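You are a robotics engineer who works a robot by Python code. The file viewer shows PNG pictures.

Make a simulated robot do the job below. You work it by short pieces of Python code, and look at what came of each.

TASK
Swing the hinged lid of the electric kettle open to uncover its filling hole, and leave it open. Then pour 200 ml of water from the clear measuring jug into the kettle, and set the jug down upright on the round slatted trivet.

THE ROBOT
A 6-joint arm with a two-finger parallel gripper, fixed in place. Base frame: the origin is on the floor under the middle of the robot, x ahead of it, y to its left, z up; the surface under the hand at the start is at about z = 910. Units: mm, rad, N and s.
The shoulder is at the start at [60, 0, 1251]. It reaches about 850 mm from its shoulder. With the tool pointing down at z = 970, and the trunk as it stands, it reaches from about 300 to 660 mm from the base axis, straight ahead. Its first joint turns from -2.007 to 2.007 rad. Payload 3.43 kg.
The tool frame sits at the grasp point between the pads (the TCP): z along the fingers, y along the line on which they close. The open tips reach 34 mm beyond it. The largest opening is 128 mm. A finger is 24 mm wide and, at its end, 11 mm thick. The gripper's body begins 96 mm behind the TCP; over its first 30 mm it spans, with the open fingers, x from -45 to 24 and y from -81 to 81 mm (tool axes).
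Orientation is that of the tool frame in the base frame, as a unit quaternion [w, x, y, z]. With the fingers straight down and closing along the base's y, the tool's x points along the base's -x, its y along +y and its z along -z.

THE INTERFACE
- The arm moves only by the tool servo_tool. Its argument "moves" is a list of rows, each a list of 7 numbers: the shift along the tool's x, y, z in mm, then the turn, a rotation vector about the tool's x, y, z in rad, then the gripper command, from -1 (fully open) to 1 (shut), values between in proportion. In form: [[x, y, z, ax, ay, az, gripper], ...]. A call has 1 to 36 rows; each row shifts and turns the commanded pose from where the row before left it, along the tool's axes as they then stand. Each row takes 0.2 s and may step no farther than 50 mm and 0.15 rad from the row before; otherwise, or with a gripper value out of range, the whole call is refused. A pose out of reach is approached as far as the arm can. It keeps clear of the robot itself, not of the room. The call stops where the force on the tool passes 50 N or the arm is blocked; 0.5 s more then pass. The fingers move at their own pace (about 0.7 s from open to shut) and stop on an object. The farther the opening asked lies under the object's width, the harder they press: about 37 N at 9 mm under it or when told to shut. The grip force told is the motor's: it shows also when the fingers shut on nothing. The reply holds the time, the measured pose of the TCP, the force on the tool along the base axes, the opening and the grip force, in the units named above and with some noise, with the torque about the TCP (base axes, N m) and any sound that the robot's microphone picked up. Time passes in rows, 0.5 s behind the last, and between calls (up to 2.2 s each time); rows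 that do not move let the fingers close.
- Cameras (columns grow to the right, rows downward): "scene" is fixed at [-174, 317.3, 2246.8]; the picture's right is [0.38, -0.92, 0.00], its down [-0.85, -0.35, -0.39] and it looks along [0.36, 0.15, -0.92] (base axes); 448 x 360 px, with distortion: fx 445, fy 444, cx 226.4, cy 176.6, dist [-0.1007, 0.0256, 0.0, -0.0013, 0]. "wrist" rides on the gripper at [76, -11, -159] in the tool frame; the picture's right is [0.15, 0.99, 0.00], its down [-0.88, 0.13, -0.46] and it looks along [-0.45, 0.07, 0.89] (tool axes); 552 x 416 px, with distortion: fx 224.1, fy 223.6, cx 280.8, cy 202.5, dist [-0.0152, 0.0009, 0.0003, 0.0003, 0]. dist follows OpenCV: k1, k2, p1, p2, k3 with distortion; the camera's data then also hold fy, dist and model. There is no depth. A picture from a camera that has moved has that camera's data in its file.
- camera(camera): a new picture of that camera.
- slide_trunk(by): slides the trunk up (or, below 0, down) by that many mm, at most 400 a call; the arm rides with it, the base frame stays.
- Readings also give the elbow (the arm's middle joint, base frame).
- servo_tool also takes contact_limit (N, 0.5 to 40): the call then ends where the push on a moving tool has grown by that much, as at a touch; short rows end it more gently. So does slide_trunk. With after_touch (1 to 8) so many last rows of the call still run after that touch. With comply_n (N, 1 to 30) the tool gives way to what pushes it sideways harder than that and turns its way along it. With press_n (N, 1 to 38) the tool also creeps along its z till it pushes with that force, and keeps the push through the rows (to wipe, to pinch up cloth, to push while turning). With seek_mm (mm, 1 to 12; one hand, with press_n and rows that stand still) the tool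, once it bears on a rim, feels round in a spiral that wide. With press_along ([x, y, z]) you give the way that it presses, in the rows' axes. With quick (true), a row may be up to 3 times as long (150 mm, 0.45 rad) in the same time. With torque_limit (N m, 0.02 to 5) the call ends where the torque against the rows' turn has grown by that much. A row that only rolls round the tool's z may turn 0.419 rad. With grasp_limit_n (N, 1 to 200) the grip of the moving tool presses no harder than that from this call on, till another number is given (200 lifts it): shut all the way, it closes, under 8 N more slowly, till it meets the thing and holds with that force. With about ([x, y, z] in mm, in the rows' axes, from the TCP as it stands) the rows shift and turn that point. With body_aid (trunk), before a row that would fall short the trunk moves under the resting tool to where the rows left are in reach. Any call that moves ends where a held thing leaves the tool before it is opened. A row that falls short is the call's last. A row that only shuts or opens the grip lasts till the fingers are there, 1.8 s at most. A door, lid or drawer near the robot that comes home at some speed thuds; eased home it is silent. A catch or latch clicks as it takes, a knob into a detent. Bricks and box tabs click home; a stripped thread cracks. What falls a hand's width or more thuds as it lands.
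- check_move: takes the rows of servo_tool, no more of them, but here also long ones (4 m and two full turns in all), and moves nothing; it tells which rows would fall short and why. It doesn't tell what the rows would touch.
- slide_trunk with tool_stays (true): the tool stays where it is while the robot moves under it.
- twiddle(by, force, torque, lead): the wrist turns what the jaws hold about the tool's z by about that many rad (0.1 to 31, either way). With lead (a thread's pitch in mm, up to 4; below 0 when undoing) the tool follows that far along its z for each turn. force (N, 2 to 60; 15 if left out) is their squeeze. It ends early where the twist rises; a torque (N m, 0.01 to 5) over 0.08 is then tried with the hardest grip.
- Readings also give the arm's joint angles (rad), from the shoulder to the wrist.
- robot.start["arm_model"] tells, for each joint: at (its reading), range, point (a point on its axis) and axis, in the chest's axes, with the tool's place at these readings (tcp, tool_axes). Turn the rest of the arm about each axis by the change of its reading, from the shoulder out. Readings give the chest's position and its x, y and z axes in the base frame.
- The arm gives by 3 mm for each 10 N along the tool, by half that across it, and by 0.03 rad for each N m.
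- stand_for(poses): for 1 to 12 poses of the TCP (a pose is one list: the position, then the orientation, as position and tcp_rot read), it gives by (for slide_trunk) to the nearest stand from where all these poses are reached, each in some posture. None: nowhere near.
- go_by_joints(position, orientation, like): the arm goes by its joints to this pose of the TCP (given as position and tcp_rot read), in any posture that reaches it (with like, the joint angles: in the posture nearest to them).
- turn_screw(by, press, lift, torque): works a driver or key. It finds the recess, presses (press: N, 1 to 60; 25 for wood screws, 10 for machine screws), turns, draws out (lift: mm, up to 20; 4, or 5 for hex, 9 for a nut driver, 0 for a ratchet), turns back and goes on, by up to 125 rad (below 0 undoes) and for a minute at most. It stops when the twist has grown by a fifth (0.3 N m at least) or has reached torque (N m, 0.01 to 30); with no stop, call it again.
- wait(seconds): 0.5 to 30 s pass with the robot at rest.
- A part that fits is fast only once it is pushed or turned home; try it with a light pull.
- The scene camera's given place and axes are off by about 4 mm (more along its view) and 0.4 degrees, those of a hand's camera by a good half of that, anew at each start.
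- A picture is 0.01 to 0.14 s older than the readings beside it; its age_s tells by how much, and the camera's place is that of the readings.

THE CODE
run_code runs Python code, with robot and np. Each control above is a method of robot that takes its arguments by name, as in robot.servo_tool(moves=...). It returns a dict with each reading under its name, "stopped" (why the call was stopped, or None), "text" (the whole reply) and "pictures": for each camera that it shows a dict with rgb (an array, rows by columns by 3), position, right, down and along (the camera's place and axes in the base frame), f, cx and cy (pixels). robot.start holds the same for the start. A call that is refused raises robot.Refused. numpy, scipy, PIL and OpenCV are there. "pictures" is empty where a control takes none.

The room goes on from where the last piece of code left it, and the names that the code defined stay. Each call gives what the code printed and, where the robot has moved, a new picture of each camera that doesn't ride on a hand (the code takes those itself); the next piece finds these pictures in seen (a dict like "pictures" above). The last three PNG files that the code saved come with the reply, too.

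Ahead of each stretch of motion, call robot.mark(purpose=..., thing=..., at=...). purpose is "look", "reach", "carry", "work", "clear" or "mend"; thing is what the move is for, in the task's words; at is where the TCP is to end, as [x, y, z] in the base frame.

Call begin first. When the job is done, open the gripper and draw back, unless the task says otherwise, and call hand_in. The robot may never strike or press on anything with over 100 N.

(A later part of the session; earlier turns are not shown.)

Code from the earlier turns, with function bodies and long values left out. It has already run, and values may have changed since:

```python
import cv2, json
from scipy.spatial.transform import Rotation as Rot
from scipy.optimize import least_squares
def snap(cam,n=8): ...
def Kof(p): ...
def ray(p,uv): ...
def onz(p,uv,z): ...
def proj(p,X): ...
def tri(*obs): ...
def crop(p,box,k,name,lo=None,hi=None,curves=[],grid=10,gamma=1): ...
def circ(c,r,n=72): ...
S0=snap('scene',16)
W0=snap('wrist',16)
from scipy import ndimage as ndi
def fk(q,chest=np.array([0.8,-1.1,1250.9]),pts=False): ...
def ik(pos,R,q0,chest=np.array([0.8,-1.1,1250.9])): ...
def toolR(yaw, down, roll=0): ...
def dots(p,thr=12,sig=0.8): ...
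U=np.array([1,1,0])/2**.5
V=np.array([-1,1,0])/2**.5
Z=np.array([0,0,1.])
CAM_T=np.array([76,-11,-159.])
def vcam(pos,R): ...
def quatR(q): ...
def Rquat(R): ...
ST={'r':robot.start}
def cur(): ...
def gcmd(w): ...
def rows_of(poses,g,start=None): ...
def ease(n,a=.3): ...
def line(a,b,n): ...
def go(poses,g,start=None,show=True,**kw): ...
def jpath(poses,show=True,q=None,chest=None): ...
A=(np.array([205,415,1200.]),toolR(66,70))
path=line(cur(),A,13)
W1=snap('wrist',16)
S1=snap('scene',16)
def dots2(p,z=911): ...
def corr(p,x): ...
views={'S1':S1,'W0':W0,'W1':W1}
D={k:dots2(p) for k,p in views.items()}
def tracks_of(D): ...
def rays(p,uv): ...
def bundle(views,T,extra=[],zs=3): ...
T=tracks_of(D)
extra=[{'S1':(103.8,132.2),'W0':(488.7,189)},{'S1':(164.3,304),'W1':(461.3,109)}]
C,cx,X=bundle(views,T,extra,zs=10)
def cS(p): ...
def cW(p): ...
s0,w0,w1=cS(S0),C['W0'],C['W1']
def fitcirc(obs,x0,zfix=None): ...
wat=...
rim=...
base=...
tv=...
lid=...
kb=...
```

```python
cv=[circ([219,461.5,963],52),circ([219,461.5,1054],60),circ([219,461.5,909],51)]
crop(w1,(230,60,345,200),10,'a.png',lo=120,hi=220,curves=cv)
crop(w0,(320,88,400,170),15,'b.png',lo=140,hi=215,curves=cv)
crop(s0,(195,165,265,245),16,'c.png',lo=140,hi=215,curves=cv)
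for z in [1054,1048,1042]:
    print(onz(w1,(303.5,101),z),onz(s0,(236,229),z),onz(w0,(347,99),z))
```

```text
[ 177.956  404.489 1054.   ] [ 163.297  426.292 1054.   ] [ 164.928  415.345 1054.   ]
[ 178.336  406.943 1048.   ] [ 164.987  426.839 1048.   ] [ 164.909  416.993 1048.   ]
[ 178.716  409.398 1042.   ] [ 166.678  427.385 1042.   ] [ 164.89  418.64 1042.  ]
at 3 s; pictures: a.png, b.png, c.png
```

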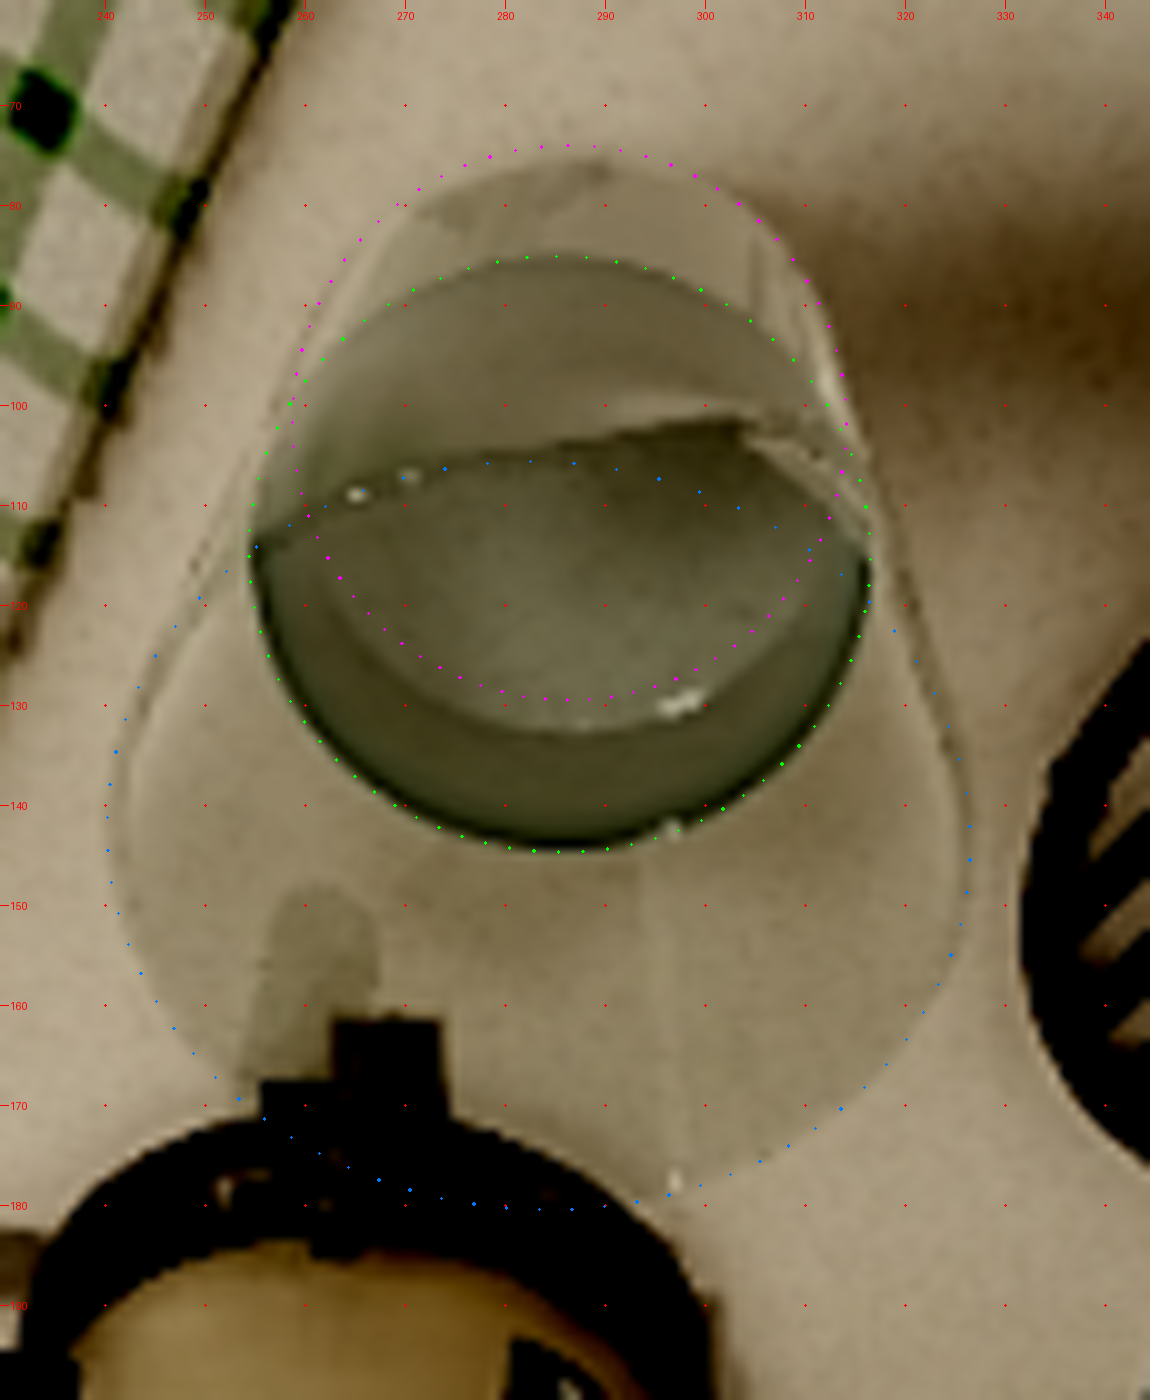

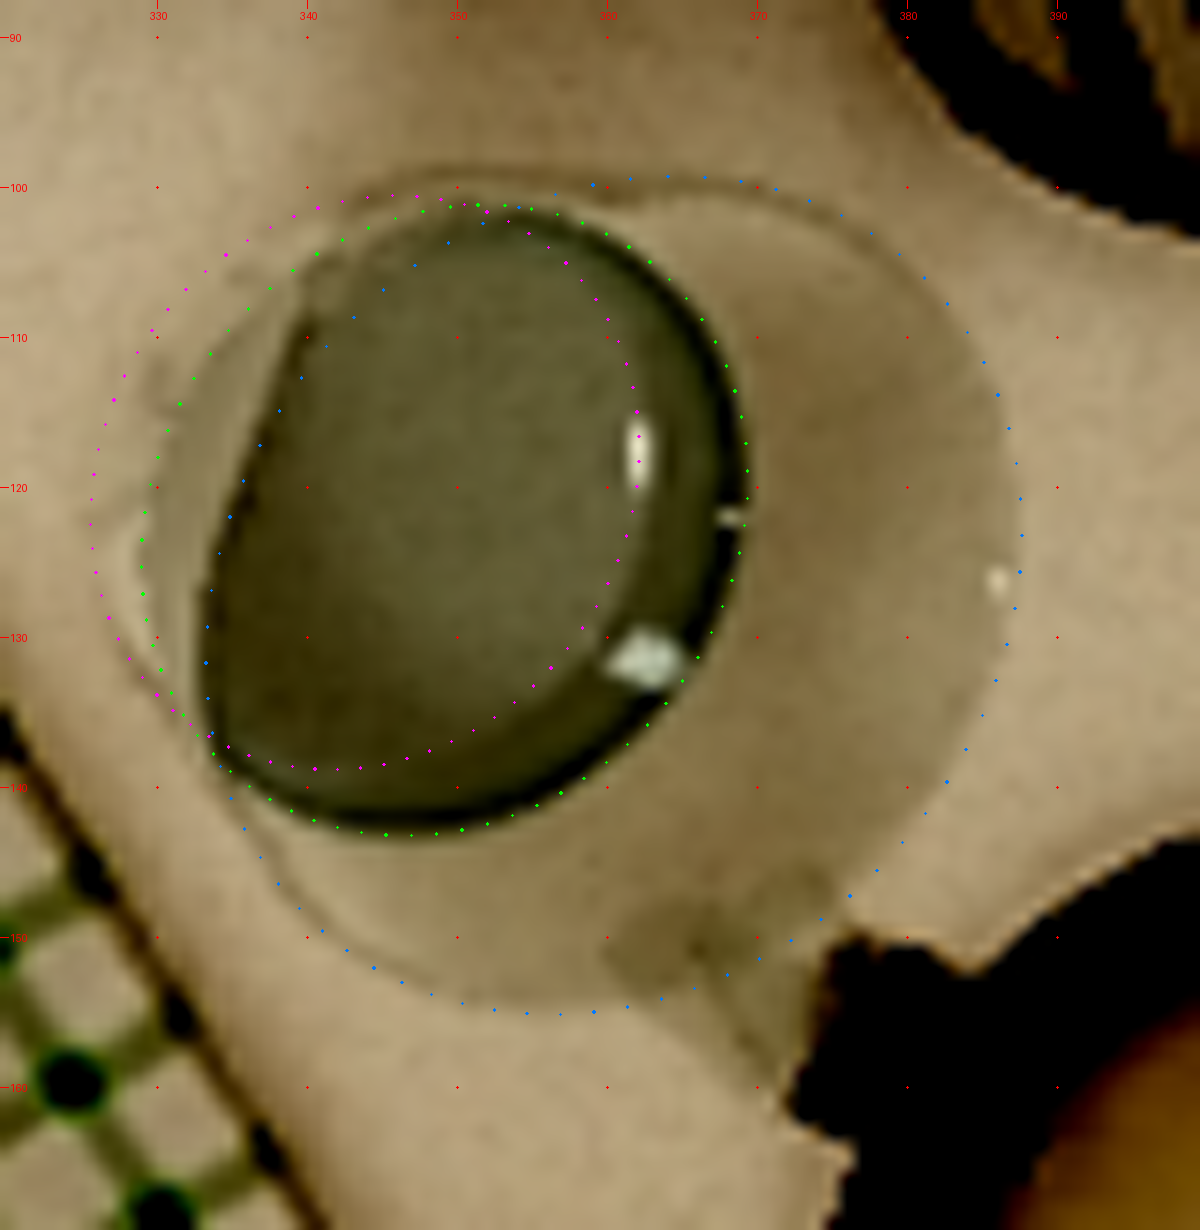

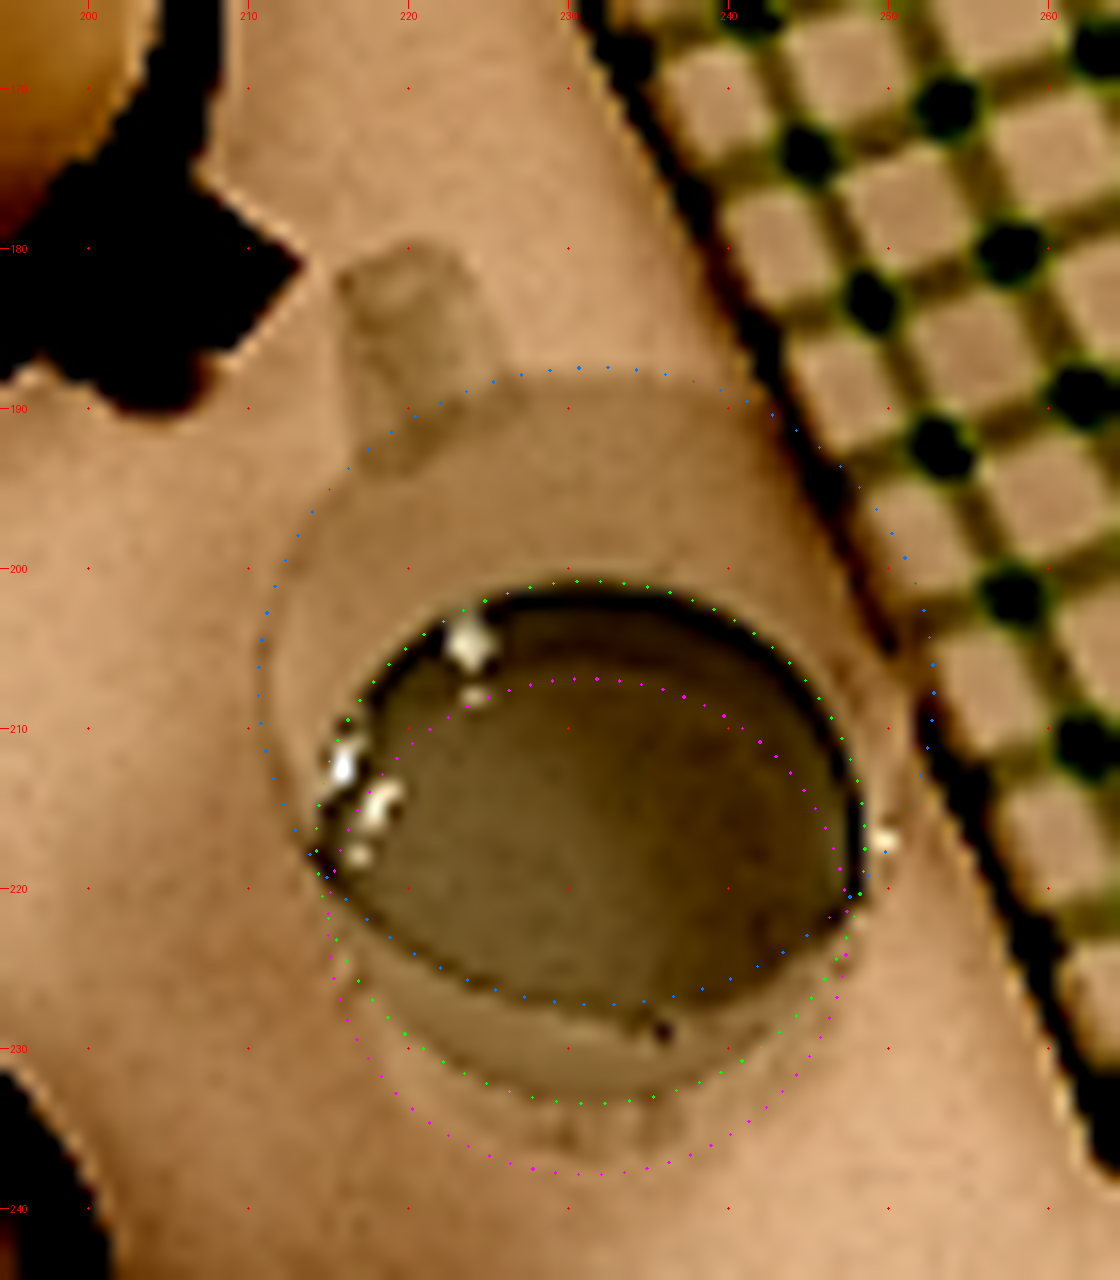

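```python
knob=np.array([325.7,695,1143.]);Rk=toolR(45,20);pre=knob-85*Rk[:,2]+Z*5
qB,e=ik(pre,Rk,[-1.4,.9,0,1.4,1,-.7,-.7]);print(qB,e)
qA=np.array(ST['r']['joint angles'])
for s in np.linspace(0,1,6):
    p,R=fk(qA+(qB-qA)*s);print(p,p+R@CAM_T,p+R@[0,75,34],p+R@[0,-75,34])
robot.mark(purpose='reach',thing='lid of the electric kettle',at=pre.tolist())
r=robot.go_by_joints(position=pre.tolist(),orientation=Rquat(Rk),like=qB.tolist());ST['r']=r;print(r['text'])
W2=snap('wrist',16);S2=snap('scene',8);r2=r;w2=cW(W2)
crop(w2,(0,0,552,416),3,'a.png',grid=50)
crop(w2,(190,100,370,200),9,'b.png',gamma=.6,curves=[[[325.7,695,1150.5]],circ([334.5,691,1119],61)])
```

```text
[-1.483  0.754  0.     1.565  1.194 -0.707 -0.811] 4.471228601270228e-13
[ 205.295  414.131 1199.006] [ 163.933  294.952 1322.552] [ 141.595  455.364 1167.021] [ 278.494  394.057 1167.069]
[ 178.937  509.629 1200.46 ] [ 153.218  359.208 1289.287] [ 110.755  552.324 1182.873] [ 251.459  504.825 1161.751]
[ 175.623  585.993 1209.392] [ 145.193  419.334 1259.162] [ 108.627  633.167 1201.2  ] [ 248.97   588.943 1172.075]
[ 195.662  636.157 1213.246] [ 143.677  468.198 1229.535] [ 134.959  691.659 1209.288] [ 271.913  636.816 1182.16 ]
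[ 231.222  654.523 1203.192] [ 148.05   498.89  1196.965] [ 182.556  720.765 1198.241] [ 309.605  642.967 1180.75 ]
[ 269.221  638.521 1177.072] [ 152.969  506.713 1160.036] [ 238.779  714.145 1165.443] [ 344.845  608.079 1165.443]
time_s: 5.7
position: [268.8, 638.8, 1176.7]
tcp_rot: [0.528, -0.314, 0.758, 0.22]
contact_force: [-0.7, -0.3, -1.1]
torque: [-0.01, -0.03, 0.01]
width: 127.8
finger_force: 0.1
joint angles: [-1.482, 0.752, 0.0, 1.569, 1.192, -0.705, -0.806]
elbow: [78.4, 225.3, 1445.8]
trunk travel left (down, up): [-931.0, 59.0]
chest position: [0.8, -1.2, 1250.9]
chest axes: [[1.0, 0.0, 0.0], [0.0, 1.0, 0.0001], [0.0, -0.0001, 1.0]]
at 6 s; pictures: scene, a.png, b.png
```

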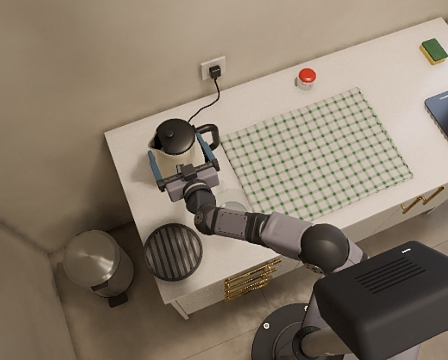

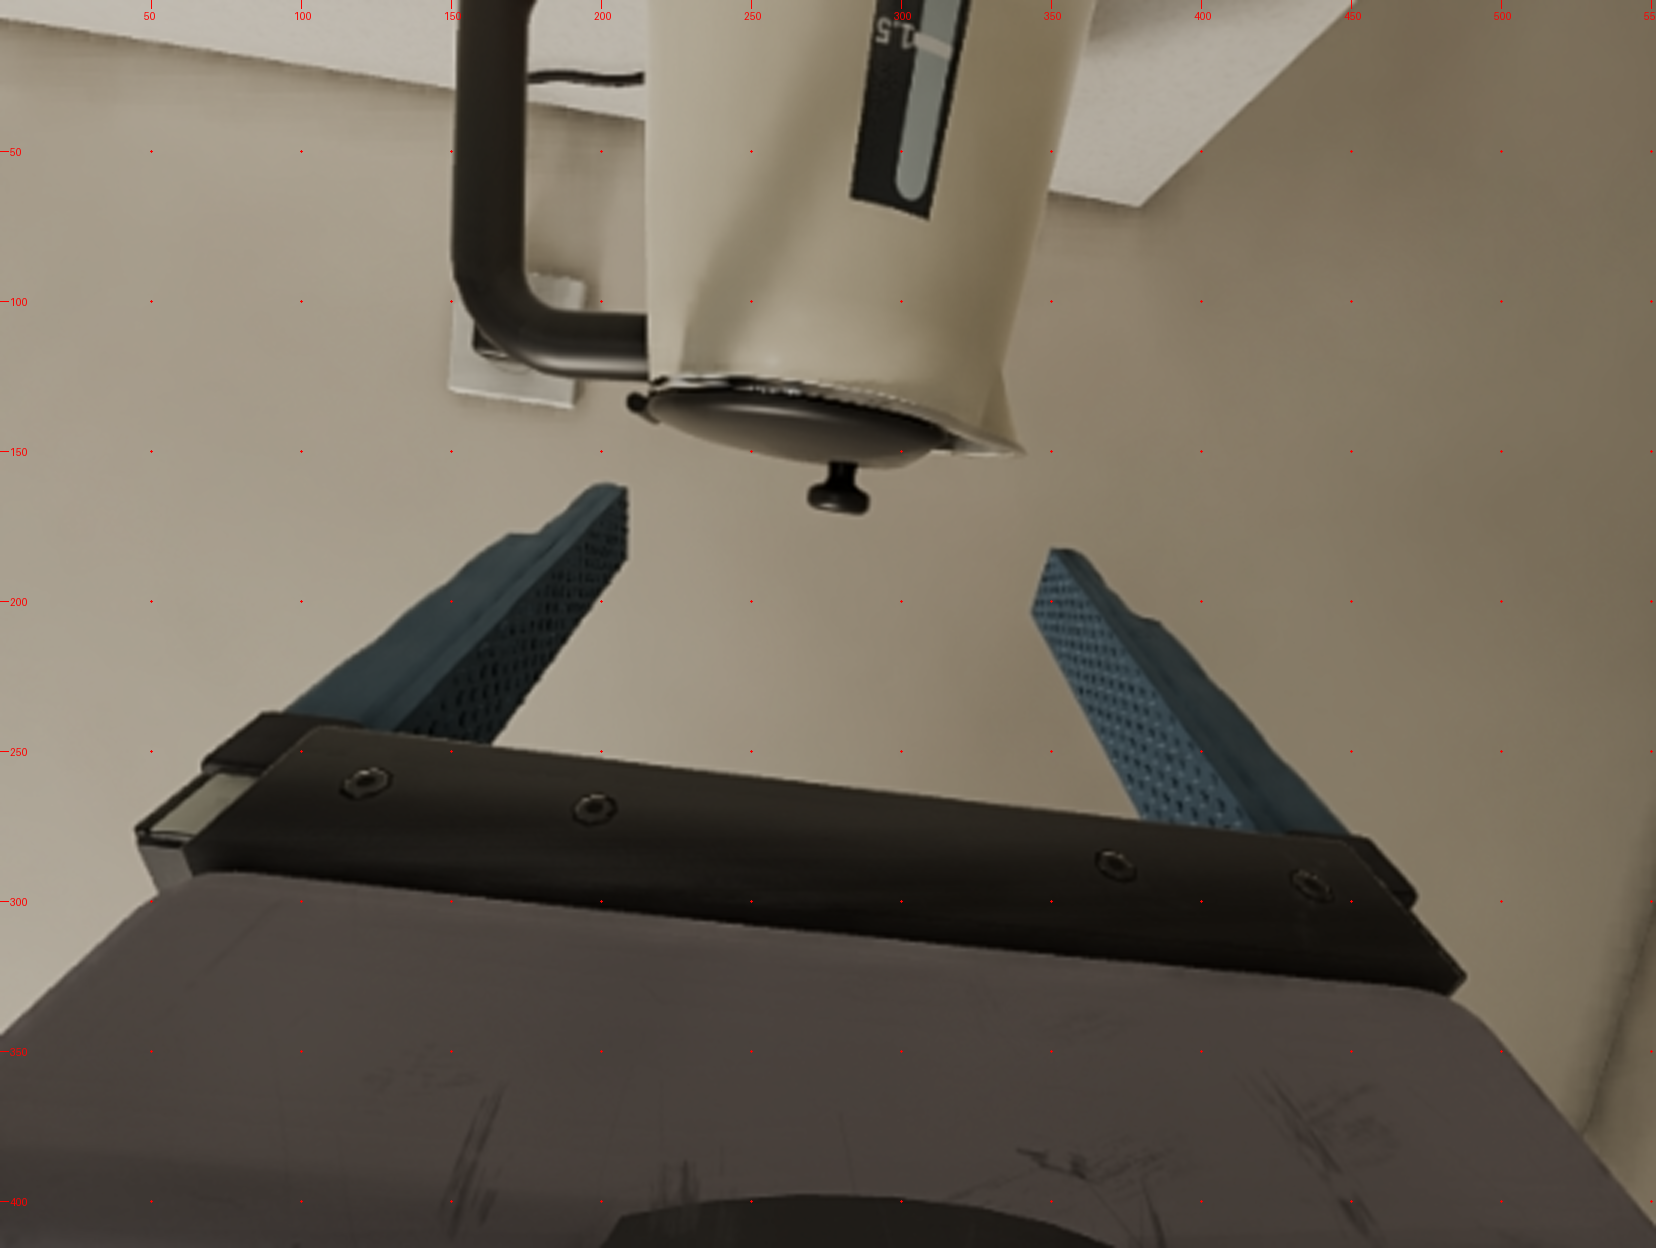

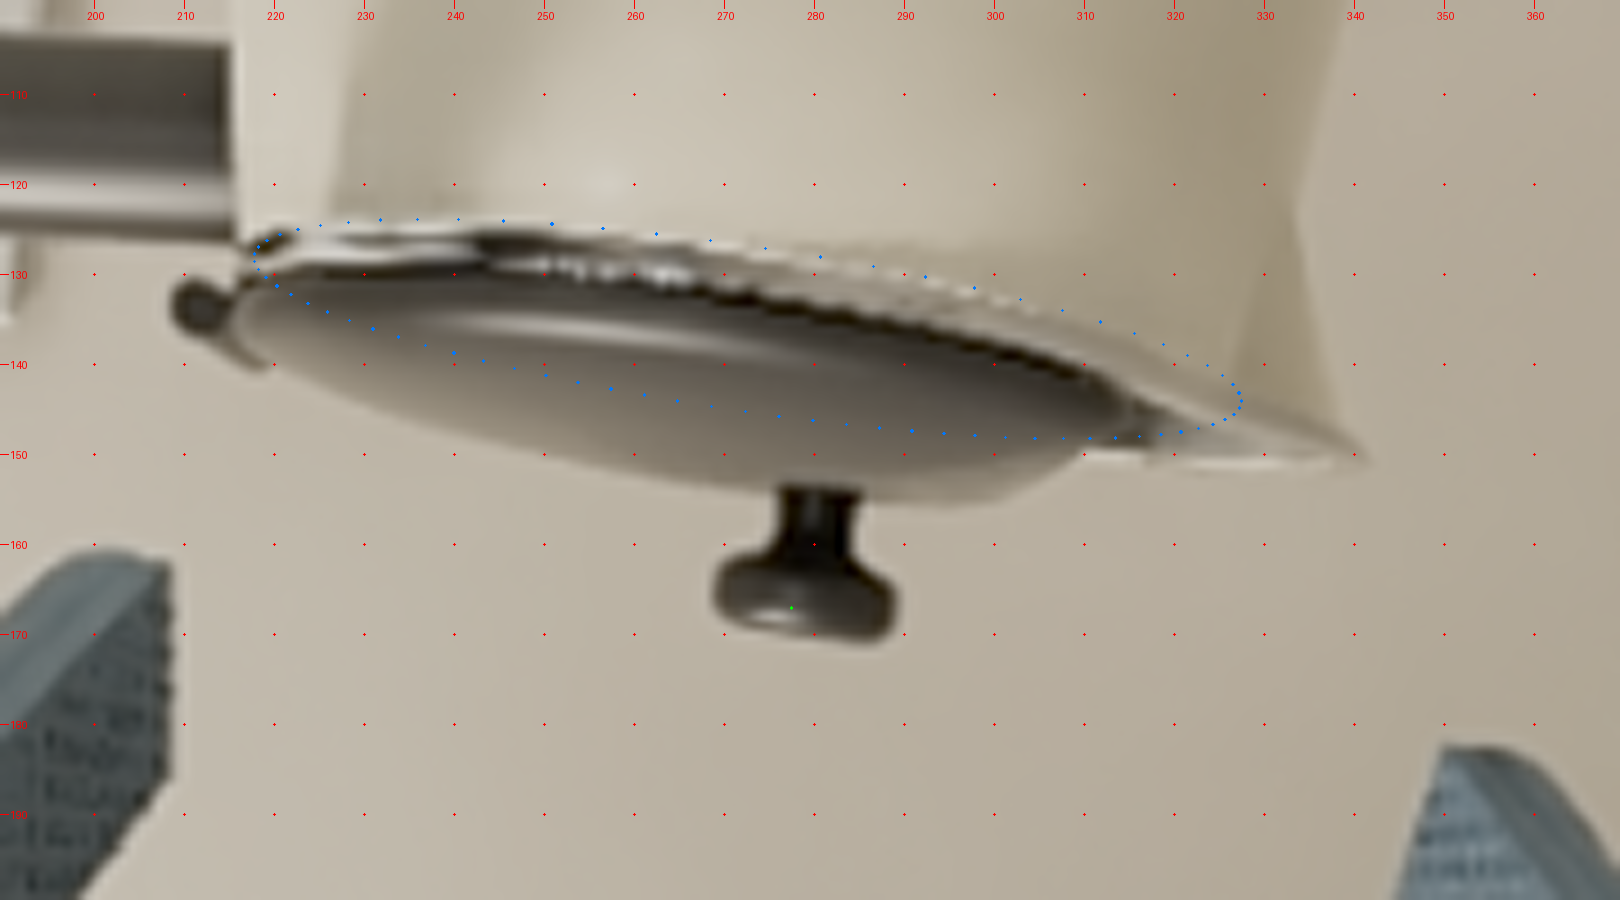

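```python
views={'S1':S1,'W0':W0,'W1':W1,'W2':W2}
extra=[{'S1':(103.8,132.2),'W0':(488.7,189),'W2':(379.5,68.8)},{'S1':(164.3,304),'W1':(461.3,109)},
{'S1':(183.2,163.4),'W0':(427,170.5),'W1':(275,235.2),'W2':(283,65.3)},{'S1':(175.5,164.5),'W0':(436.5,167),'W1':(283.5,240),'W2':(309.3,72.8)},
{'S1':(169.4,132.8),'W0':(463.8,204.2),'W2':(278.8,168)},{'S1':(192.8,124.8),'W0':(425.8,220),'W2':(218,138.5)}]
C,cx,X=bundle(views,T,extra,zs=10)
s0,w0,w1,w2=cS(S0),C['W0'],C['W1'],C['W2']
p,R=cur()
print(proj(w2,[p+R@t for t in [[12,-64,34],[-12,-64,34],[12,64,34],[-12,64,34]]]))
def onplane(p,uv,n,c):
    d=ray(p,uv);return p['position']+d*(c-p['position']@n)/(d@n)
uvz=lambda X:np.array([X@U,X@V,X[2]])
ku=X[-2]@U
for n,uv,u in [('head l',(268.6,165),ku),('head r',(289.3,167.5),ku),('top',(278.5,170.2),ku),('head under',(279.5,162),ku),('stem l',(276,153.5),ku-3),('stem r',(285.3,154),ku-3),('dome far',(297,155.7),ku),('dome',(262,151.6),ku),('hinge near',(211.7,133.5),ku-12),('hinge far',(218,138.5),ku+12),('spout',(342,151),ku),('rim',(262,126.5),ku-62),('handle top',(200,125),ku),('handle out',(150,80),ku),('side l',(215.5,122),ku),('side r',(333.5,124),ku),('side l low',(215,5),ku),('side r low',(363,5),ku)]:
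    print(n,uvz(onplane(w2,uv,U,u)))
lid=[(s0,[(175,118),(160,124.5),(190,124),(194.5,137),(190,147),(180,153.8),(173,154.8)]),(w0,[(457,176),(440,181.8),(430,190),(422.7,208),(430,220),(442,223.7),(460,219.2),(470,211)]),(w2,[(230,128.7),(280,133.3),(300,138),(215,134.5)])]
x=fitcirc(lid,[335,685,1110,60]);print(x,uvz(x[0][:3]))
print('spout',uvz(tri((s0,(148,144.8)),(w0,(485.5,182)),(w2,(342,151)))[0]))
print('handle',uvz(onz(s0,(208,127.2),1106)),uvz(onz(s0,(197,131.2),1106)),uvz(onz(w0,(418,211),1106)),uvz(onz(w0,(402,219.5),1106)))
```

```text
[[ 0.132 -0.886 -4.701  0.191  0.083 -0.003]
 [ 1.557 -0.613 -3.801 -0.052  0.245 -0.173]
 [ 0.051 -0.     0.043 -0.004  0.008  0.008]
 [ 0.072  0.048 -0.064 -0.002  0.014 -0.014]
 [-0.079 -0.067 -0.011  0.003 -0.011 -0.003]]
{'S1': 0.054, 'W0': 0.037, 'W1': 0.056, 'W2': 0.081} z 913.5221153974645 2.149903581205641
[[ 350.653  990.046  910.298]
 [ -88.748  549.455  907.917]
 [ 284.781  640.718 1071.657]
 [ 272.766  660.481 1071.437]
 [ 324.823  695.531 1151.676]
 [ 386.629  651.965 1127.239]]
[[210.073 158.524]
 [209.883 182.978]
 [347.977 178.374]
 [341.057 200.899]]
head l [ 721.499  250.248 1149.931]
head r [ 721.499  274.123 1149.422]
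top [ 721.499  262.254 1154.197]
head under [ 721.499  262.111 1144.826]
stem l [ 718.499  256.796 1136.206]
stem r [ 718.499  267.236 1135.259]
dome far [ 721.499  280.958 1134.947]
dome [ 721.499  240.884 1136.088]
hinge near [ 709.499  186.389 1126.033]
hinge far [ 733.499  187.823 1127.346]
spout [ 721.499  331.829 1122.171]
rim [ 659.499  240.757 1120.977]
handle top [ 721.499  169.655 1117.124]
handle out [ 721.499  112.687 1078.088]
side l [ 721.499  186.046 1111.457]
side r [ 721.499  316.97  1093.882]
side l low [721.499 172.663 992.909]
side r low [721.499 328.451 965.208]
(array([ 333.449,  686.663, 1124.247,   60.478]), np.float64(0.98)) [ 721.328  249.76  1124.247]
spout [ 723.594  330.524 1122.052]
handle [ 721.3    146.381 1106.   ] [ 721.178  181.143 1106.   ] [ 718.584  186.456 1106.   ] [ 718.366  145.748 1106.   ]
at 6 s; pictures: none, as the robot has not moved
```

```python
P=lambda u,v,z:u*U+v*V+z*Z
head=P(721.5,262.2,1149.5);hinge=P(721.5,187,1126.5)
Rg=toolR(45,15);G=(head-Rg@np.array([5.5,0,21]),Rg)
path=line(cur(),G,7)
robot.mark(purpose='reach',thing='lid of the electric kettle',at=G[0].tolist())
go(path,gcmd(40))
W3=snap('wrist',8);w3=cW(W3);r3=ST['r']
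crop(w3,(160,90,400,240),6,'a.png',gamma=.6,curves=[circ(head,11.8,24),[hinge+U*t for t in range(-12,13,3)]])
```

```text
time_s: 7.4
position: [312.8, 682.8, 1161.4]
tcp_rot: [0.564, -0.304, 0.731, 0.234]
contact_force: [0.3, 0.5, 0.2]
torque: [-0.01, 0.01, 0.04]
width: 39.5
finger_force: 0.1
joint angles: [-1.414, 0.956, 0.0, 1.314, 1.072, -0.702, -0.768]
elbow: [99.9, 259.6, 1393.3]
joints allow a turn about the tool's z of: [3.665, -2.094]
trunk travel left (down, up): [-931.0, 59.0]
chest position: [0.8, -1.0, 1250.9]
chest axes: [[1.0, 0.0, 0.0], [0.0, 1.0, -0.0001], [0.0, 0.0001, 1.0]]
err [1.363 0.556 1.152] [ 0.169 -0.234  0.126]
at 7 s; pictures: scene, a.png
```

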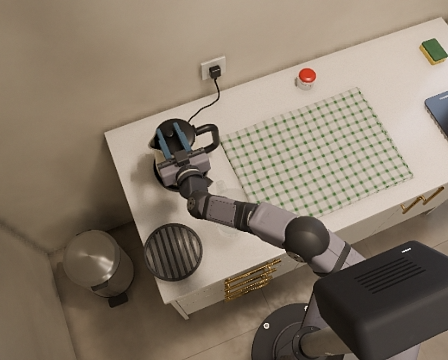

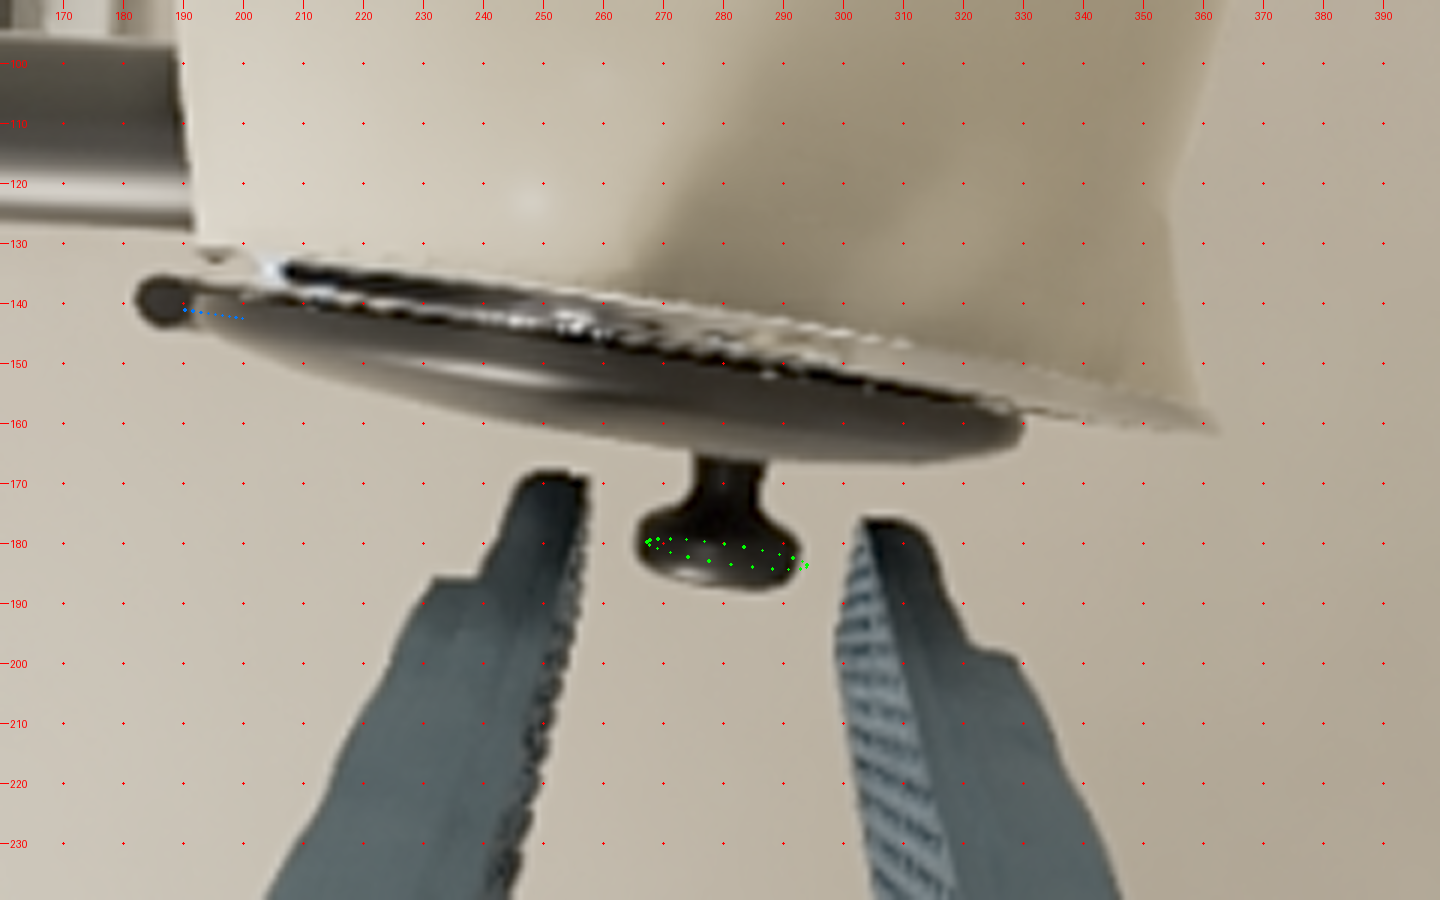

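```python
views={'S1':S1,'W0':W0,'W1':W1,'W2':W2,'W3':W3}
extra2=extra+[{'W2':(279,166.2),'W3':(279.2,181.3)},{'W2':(211.7,133.5),'W3':(186.3,139.7)},{'W2':(342,151),'W3':(363,161.5),'S1':(147.7,144.8),'W0':(485.5,182)}]
extra2[4]=dict(extra[4],W3=(278.7,184))
C,cx,X=bundle(views,T,extra2,zs=2)
print([uvz(x) for x in X[-5:]])
s0,w0,w1,w2,w3=cS(S0),C['W0'],C['W1'],C['W2'],C['W3']
p,R=cur()
for w in [w3,W3]:
    print(proj(w,[p+R@t for t in [[12,-64,34],[-12,-64,34],[12,64,34],[-12,64,34],[12,-19.8,34],[12,19.8,34]]]).round(1).tolist())
for u in [700,705,710]: print(u,uvz(onplane(w2,(211.7,133.5),U,u)),uvz(onplane(w3,(186.3,139.7),U,u)))
print(uvz(onplane(w3,(279.2,181.3),U,721.5)),R.T@(onplane(w3,(279.2,181.3),U,721.5)-p))
print(uvz(onz(s0,(195,131.5),1126.5)),uvz(onz(w0,(421,211),1126.5)),uvz(onz(s0,(192.5,125.2),1126.5)),uvz(onz(w0,(426,219.5),1126.5)))
```

```text
[[-0.287  0.191 -2.649  0.197  0.105  0.02 ]
 [ 2.067 -1.431 -2.903 -0.027  0.204 -0.147]
 [ 0.027  0.008  0.064 -0.007  0.006  0.007]
 [ 0.121  0.094 -0.115 -0.008  0.019 -0.011]
 [-0.556 -0.303 -0.164  0.023 -0.039 -0.002]
 [ 0.372  0.131  0.191 -0.009  0.02  -0.002]]
{'S1': 0.077, 'W0': 0.062, 'W1': 0.063, 'W2': 0.142, 'W3': 0.215} z 912.8756262166148 2.023488780735368
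[[ 350.715  988.515  910.11 ]
 [ -88.75   549.391  907.174]
 [ 284.247  639.885 1071.319]
 [ 272.316  659.503 1071.129]
 [ 324.601  694.59  1150.746]
 [ 386.095  651.444 1126.264]
 [ 325.181  695.249 1148.544]
 [ 365.669  630.5   1125.442]
 [ 276.881  745.559 1121.07 ]]
[array([ 720.677,  261.622, 1150.746]), array([ 733.651,  187.63 , 1126.264]), array([ 721.553,  261.678, 1148.544]), array([ 704.398,  187.264, 1125.442]), array([ 722.974,  331.406, 1121.07 ])]
[[209.5, 161.6], [209.3, 186.0], [347.7, 181.5], [340.7, 204.0], [258.5, 168.6], [301.3, 174.8]]
[[212.2, 159.9], [211.9, 184.7], [352.1, 179.8], [344.9, 202.6], [261.8, 166.9], [305.1, 173.1]]
700 [ 700.     188.778 1126.299] [ 700.     188.534 1125.234]
705 [ 705.     187.453 1125.609] [ 705.     186.708 1125.222]
710 [ 710.     186.127 1124.918] [ 710.     184.883 1125.211]
[ 721.5    261.557 1148.546] [ 7.986 -0.1   20.195]
[ 710.04   190.013 1126.5  ] [ 703.417  187.078 1126.5  ] [ 732.302  189.236 1126.5  ] [ 732.81   188.375 1126.5  ]
at 7 s; pictures: none, as the robot has not moved
```

```python
hinge=P(720,187.3,1125.5)
robot.mark(purpose='reach',thing='lid of the electric kettle',at=(cur()[0]-1.5*Z).tolist())
r=robot.servo_tool(moves=[[1.5,0,0,0,0,0,gcmd(32)],[0,0,0,0,0,0,1],[0,0,0,0,0,0,1],[0,0,0,0,0,0,1]],grasp_limit_n=18);ST['r']=r;print(r['text'])
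w4=cW(snap('wrist',4))
crop(w4,(160,90,400,240),6,'a.png',gamma=.6)
G=cur()
def lidpose(a):
    Q=Rot.from_rotvec(U*np.radians(a)).as_matrix();return hinge+Q@(G[0]-hinge),Q@G[1]
path=[lidpose(a) for a in 85*ease(18,.2)]
_=jpath([lidpose(a) for a in range(0,131,10)])
print(robot.check_move(moves=rows_of(path,1))['text'])
```

```text
time_s: 8.9
position: [313.1, 681.6, 1159.5]
tcp_rot: [0.563, -0.304, 0.732, 0.233]
contact_force: [1.1, -2.9, -0.5]
mean force: [0.96, -2.01, 0.27]
torque: [-0.02, 0.04, 0.01]
width: 23.1
finger_force: 16.8
joint angles: [-1.414, 0.956, 0.0, 1.319, 1.068, -0.705, -0.763]
elbow: [102.6, 260.5, 1392.9]
joints allow a turn about the tool's z of: [3.665, -2.269]
trunk travel left (down, up): [-931.0, 59.0]
chest position: [1.0, -1.5, 1250.9]
chest axes: [[1.0, 0.0, -0.0002], [0.0, 1.0, 0.0004], [0.0002, -0.0004, 1.0]]
[ 313.  682. 1160.] [-1.41  0.96  1.31  1.08 -0.7  -0.77] 0.0 wr [ 142.  510. 1224.] el [ 102.  259. 1392.]
[ 318.  677. 1172.] [-1.39  0.9   1.38  0.97 -0.66 -0.52] 0.0 wr [ 155.  497. 1235.] el [ 108.  249. 1407.]
[ 324.  670. 1183.] [-1.35  0.86  1.44  0.84 -0.64 -0.25] 0.0 wr [ 169.  483. 1243.] el [ 115.  240. 1419.]
[ 332.  663. 1192.] [-1.32  0.82  1.51  0.7  -0.63  0.04] 0.0 wr [ 183.  468. 1247.] el [ 122.  231. 1429.]
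[ 341.  654. 1199.] [-1.28  0.79  1.56  0.54 -0.64  0.33] 0.0 wr [ 199.  453. 1248.] el [ 129.  223. 1436.]
[ 350.  645. 1203.] [-1.24  0.77  1.61  0.4  -0.68  0.61] 0.0 wr [ 214.  438. 1245.] el [ 137.  217. 1440.]
[ 360.  635. 1206.] [-1.2   0.76  1.66  0.27 -0.74  0.88] 0.0 wr [ 228.  424. 1238.] el [ 145.  213. 1442.]
[ 370.  625. 1206.] [-1.16  0.77  1.69  0.18 -0.81  1.12] 0.0 wr [ 241.  410. 1228.] el [ 154.  210. 1441.]
[ 380.  615. 1204.] [-1.12  0.78  1.72  0.11 -0.89  1.34] 0.0 wr [ 253.  399. 1215.] el [ 163.  210. 1436.]
[ 389.  606. 1199.] [-1.09  0.81  1.73  0.06 -0.97  1.54] 0.0 wr [ 263.  389. 1199.] el [ 171.  211. 1429.]
[ 398.  597. 1192.] [-1.07  0.85  1.73  0.03 -1.06  1.72] 0.0 wr [ 271.  381. 1180.] el [ 180.  215. 1420.]
[ 405.  589. 1183.] [-1.05  0.9   1.73  0.02 -1.15  1.9 ] 0.0 wr [ 277.  375. 1161.] el [ 188.  220. 1407.]
[ 412.  583. 1172.] [-1.04  0.96  1.71  0.03 -1.23  2.06] 0.0 wr [ 280.  372. 1140.] el [ 194.  226. 1393.]
[ 417.  578. 1160.] [-1.04  1.02  1.68  0.06 -1.29  2.23] 0.0 wr [ 280.  372. 1118.] el [ 198.  232. 1377.]
every row is in reach
at 9 s; pictures: scene, a.png
```

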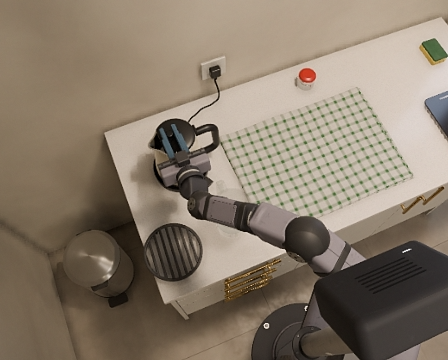

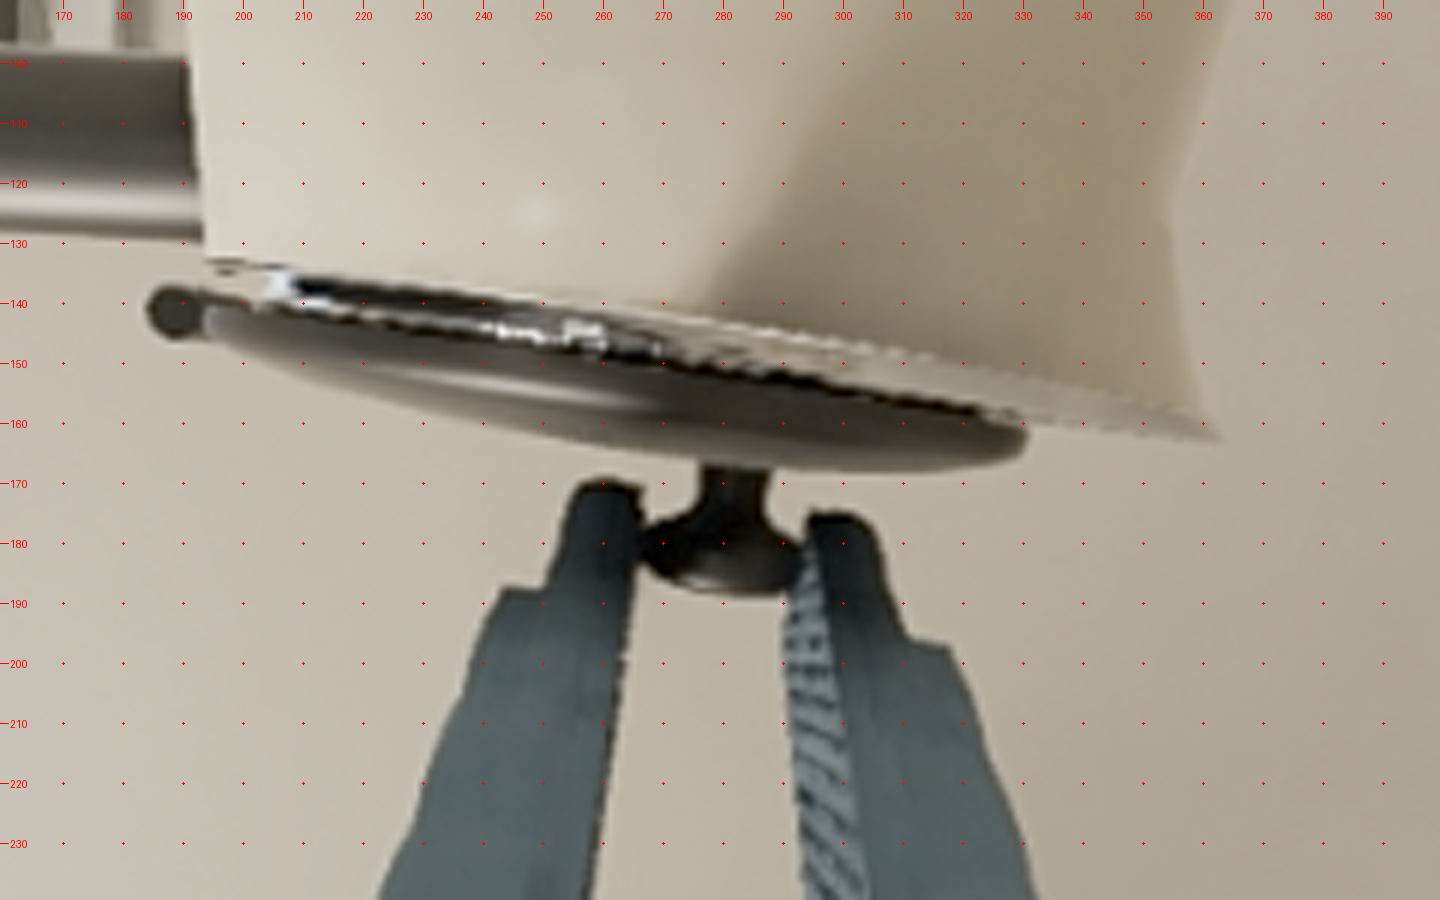

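```python
path=[lidpose(a) for a in 80*ease(26,.12)]
robot.mark(purpose='work',thing='lid of the electric kettle',at=path[-1][0].tolist())
go(path,1,contact_limit=9)
w5=cW(snap('wrist',6));s5=cS(snap('scene',6))
KC=P(720.5,250.5,1121)
crop(w5,(100,30,460,280),4,'a.png',gamma=.6,grid=20,curves=[circ(KC,63),[P(u,187.3,1125.5) for u in range(704,737,4)],[P(723,331.4,1121)]])
crop(s5,(135,95,245,205),11,'b.png',gamma=.6,curves=[circ(KC,63)])
```

```text
time_s: 14.5
position: [379.3, 614.8, 1204.9]
tcp_rot: [0.237, 0.131, 0.711, 0.649]
contact_force: [-2.4, -1.1, -1.1]
torque: [0.02, 0.04, 0.01]
width: 23.1
finger_force: 17.0
joint angles: [-1.122, 0.78, 0.0, 1.721, 0.108, -0.888, 1.337]
elbow: [163.3, 213.3, 1437.7]
joints allow a turn about the tool's z of: [1.571, -4.363]
trunk travel left (down, up): [-931.0, 59.0]
chest position: [0.5, -1.2, 1250.9]
chest axes: [[1.0, 0.0, 0.0002], [0.0, 1.0, 0.0001], [-0.0002, -0.0001, 1.0]]
err [-0.289 -0.311  1.34 ] [ 0.003  0.147 -0.194]
at 15 s; pictures: scene, a.png, b.png
```

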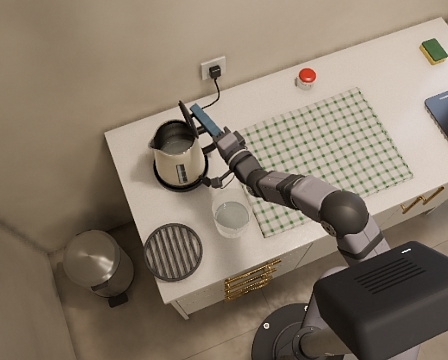

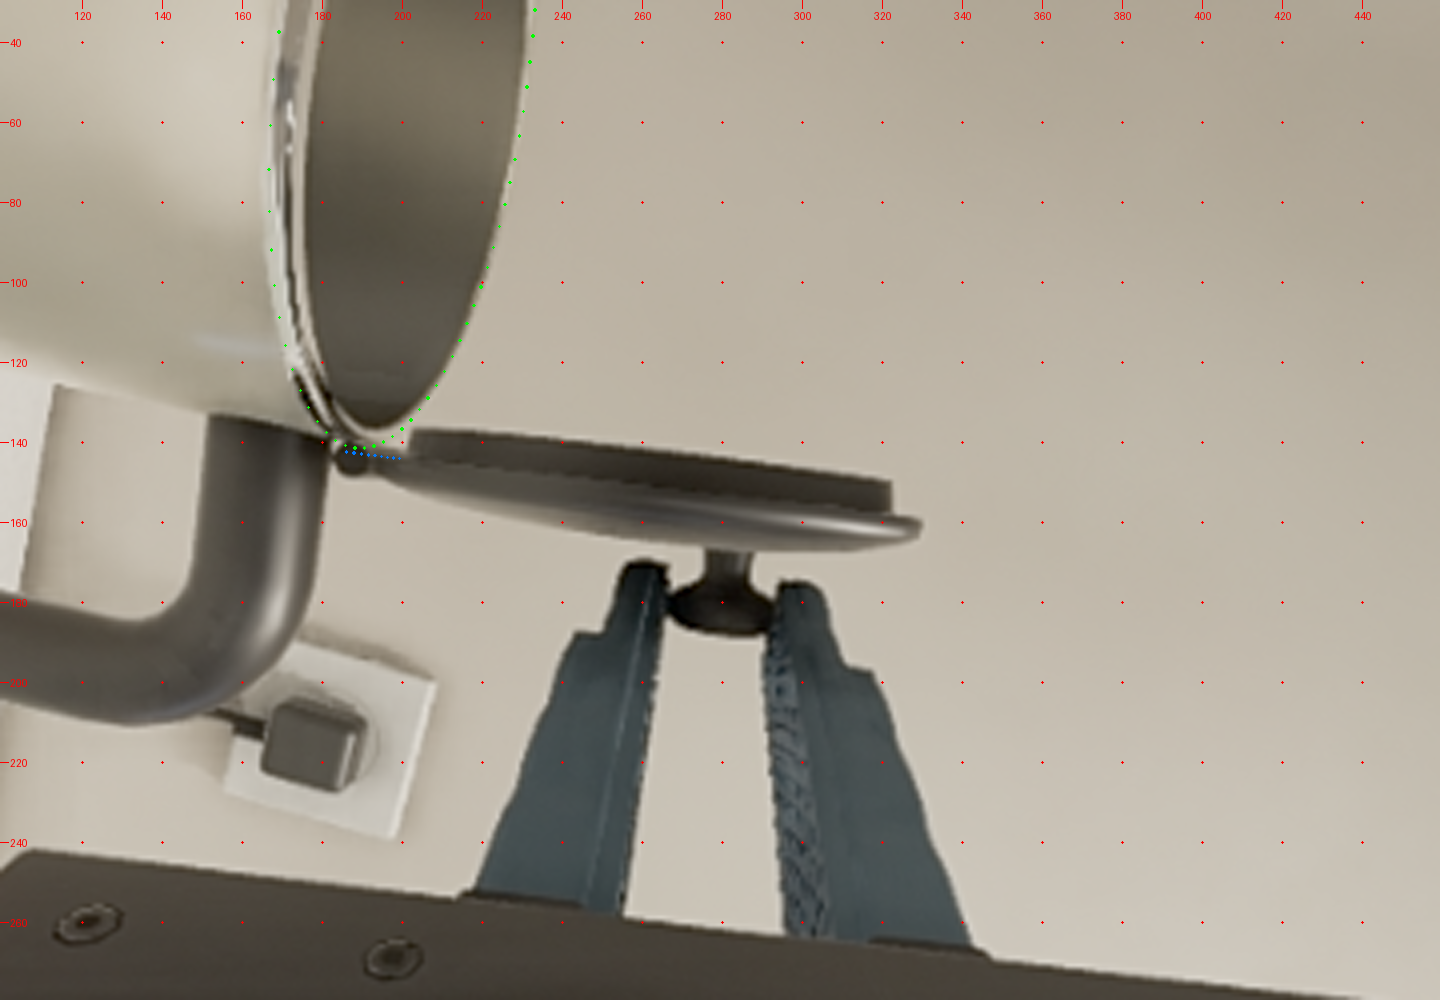

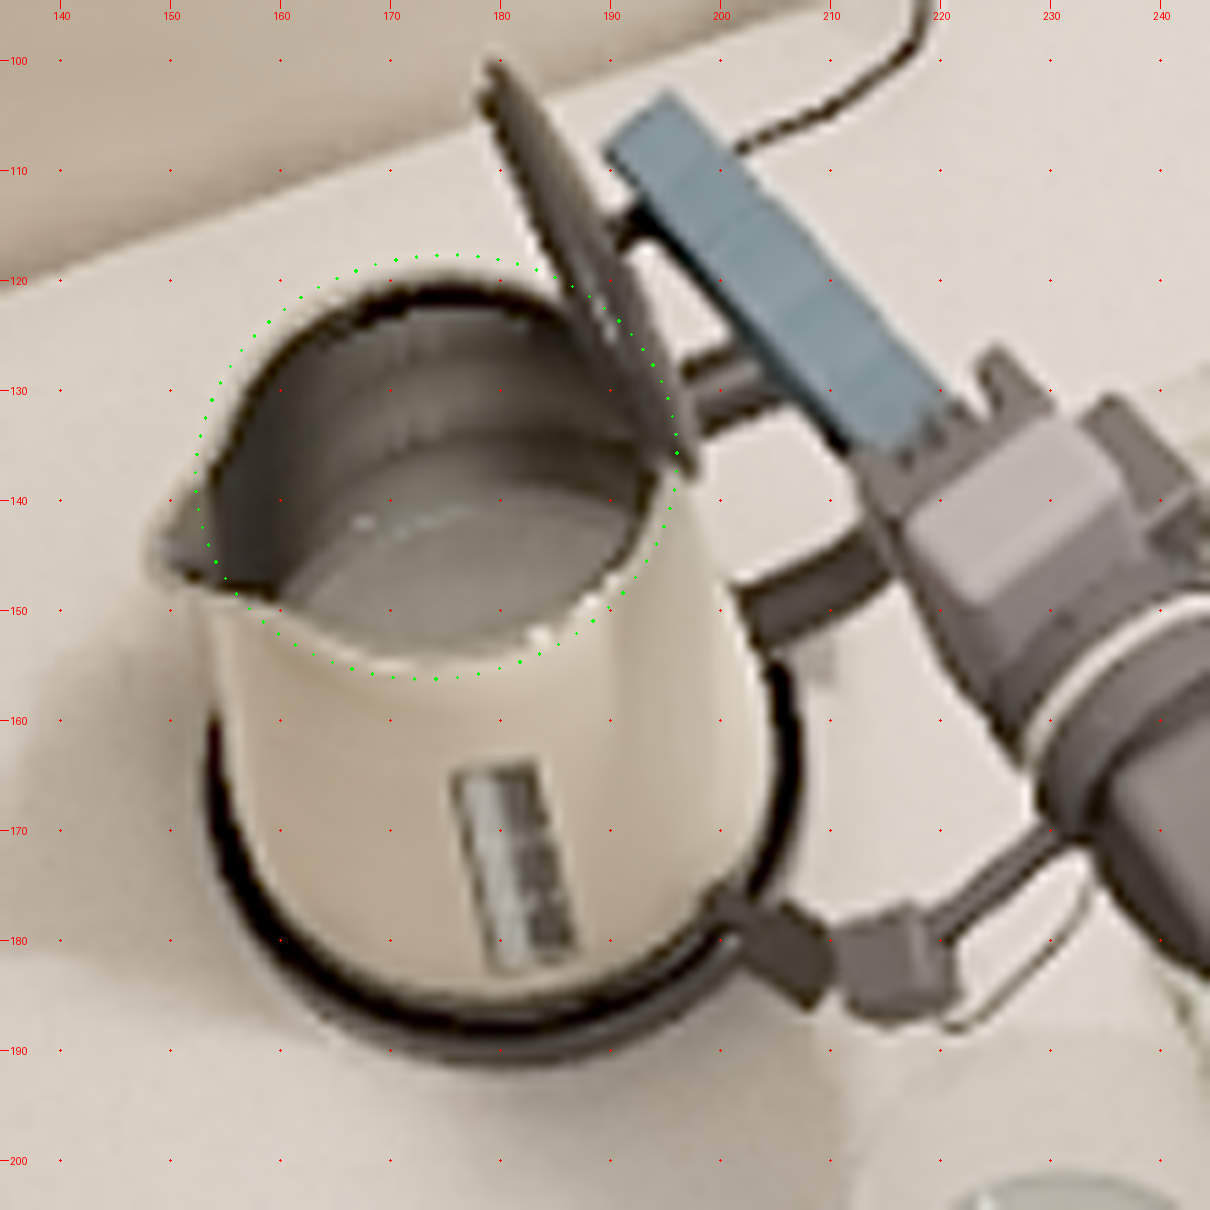

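```python
angs=80+28*np.arange(1,15)/14
path=[(lidpose(a)[0]-U*0.6,lidpose(a)[1]) for a in angs]
robot.mark(purpose='work',thing='lid of the electric kettle',at=path[-1][0].tolist())
go(path,1,start=lidpose(80),contact_limit=2.5)
def lidang(): return np.degrees(Rot.from_matrix(cur()[1]@G[1].T).as_rotvec()@U)
print(lidang())
w6=cW(snap('wrist',6));s6=cS(snap('scene',6))
crop(w6,(100,0,460,280),4,'a.png',gamma=.6,grid=20,curves=[circ(KC,63),[P(u,187.3,1125.5) for u in range(704,737,4)],[P(723,331.4,1121)]])
crop(s6,(135,95,245,205),11,'b.png',gamma=.6,curves=[circ(KC,63)])
```

```text
time_s: 16.1
position: [383.6, 608.6, 1202.3]
tcp_rot: [0.194, 0.169, 0.689, 0.677]
contact_force: [-2.2, 2.0, -0.2]
torque: [0.16, 0.15, 0.06]
width: 22.7
finger_force: 16.3
joint angles: [-1.098, 0.803, 0.0, 1.731, 0.056, -0.958, 1.501]
elbow: [167.6, 211.5, 1432.1]
joints allow a turn about the tool's z of: [1.396, -4.363]
trunk travel left (down, up): [-931.0, 59.0]
chest position: [0.4, -0.8, 1250.9]
chest axes: [[1.0, 0.0, 0.0004], [0.0, 1.0, -0.0002], [-0.0004, 0.0002, 1.0]]
stopped in row 6: the force on the tool changed by as much as was asked; the commanded pose now lies on the row's line, as far along as the tool got
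err [-19.759  18.108  17.624] [-14.147 -14.383   0.316]
87.82622984813581
at 16 s; pictures: scene, a.png, b.png
```

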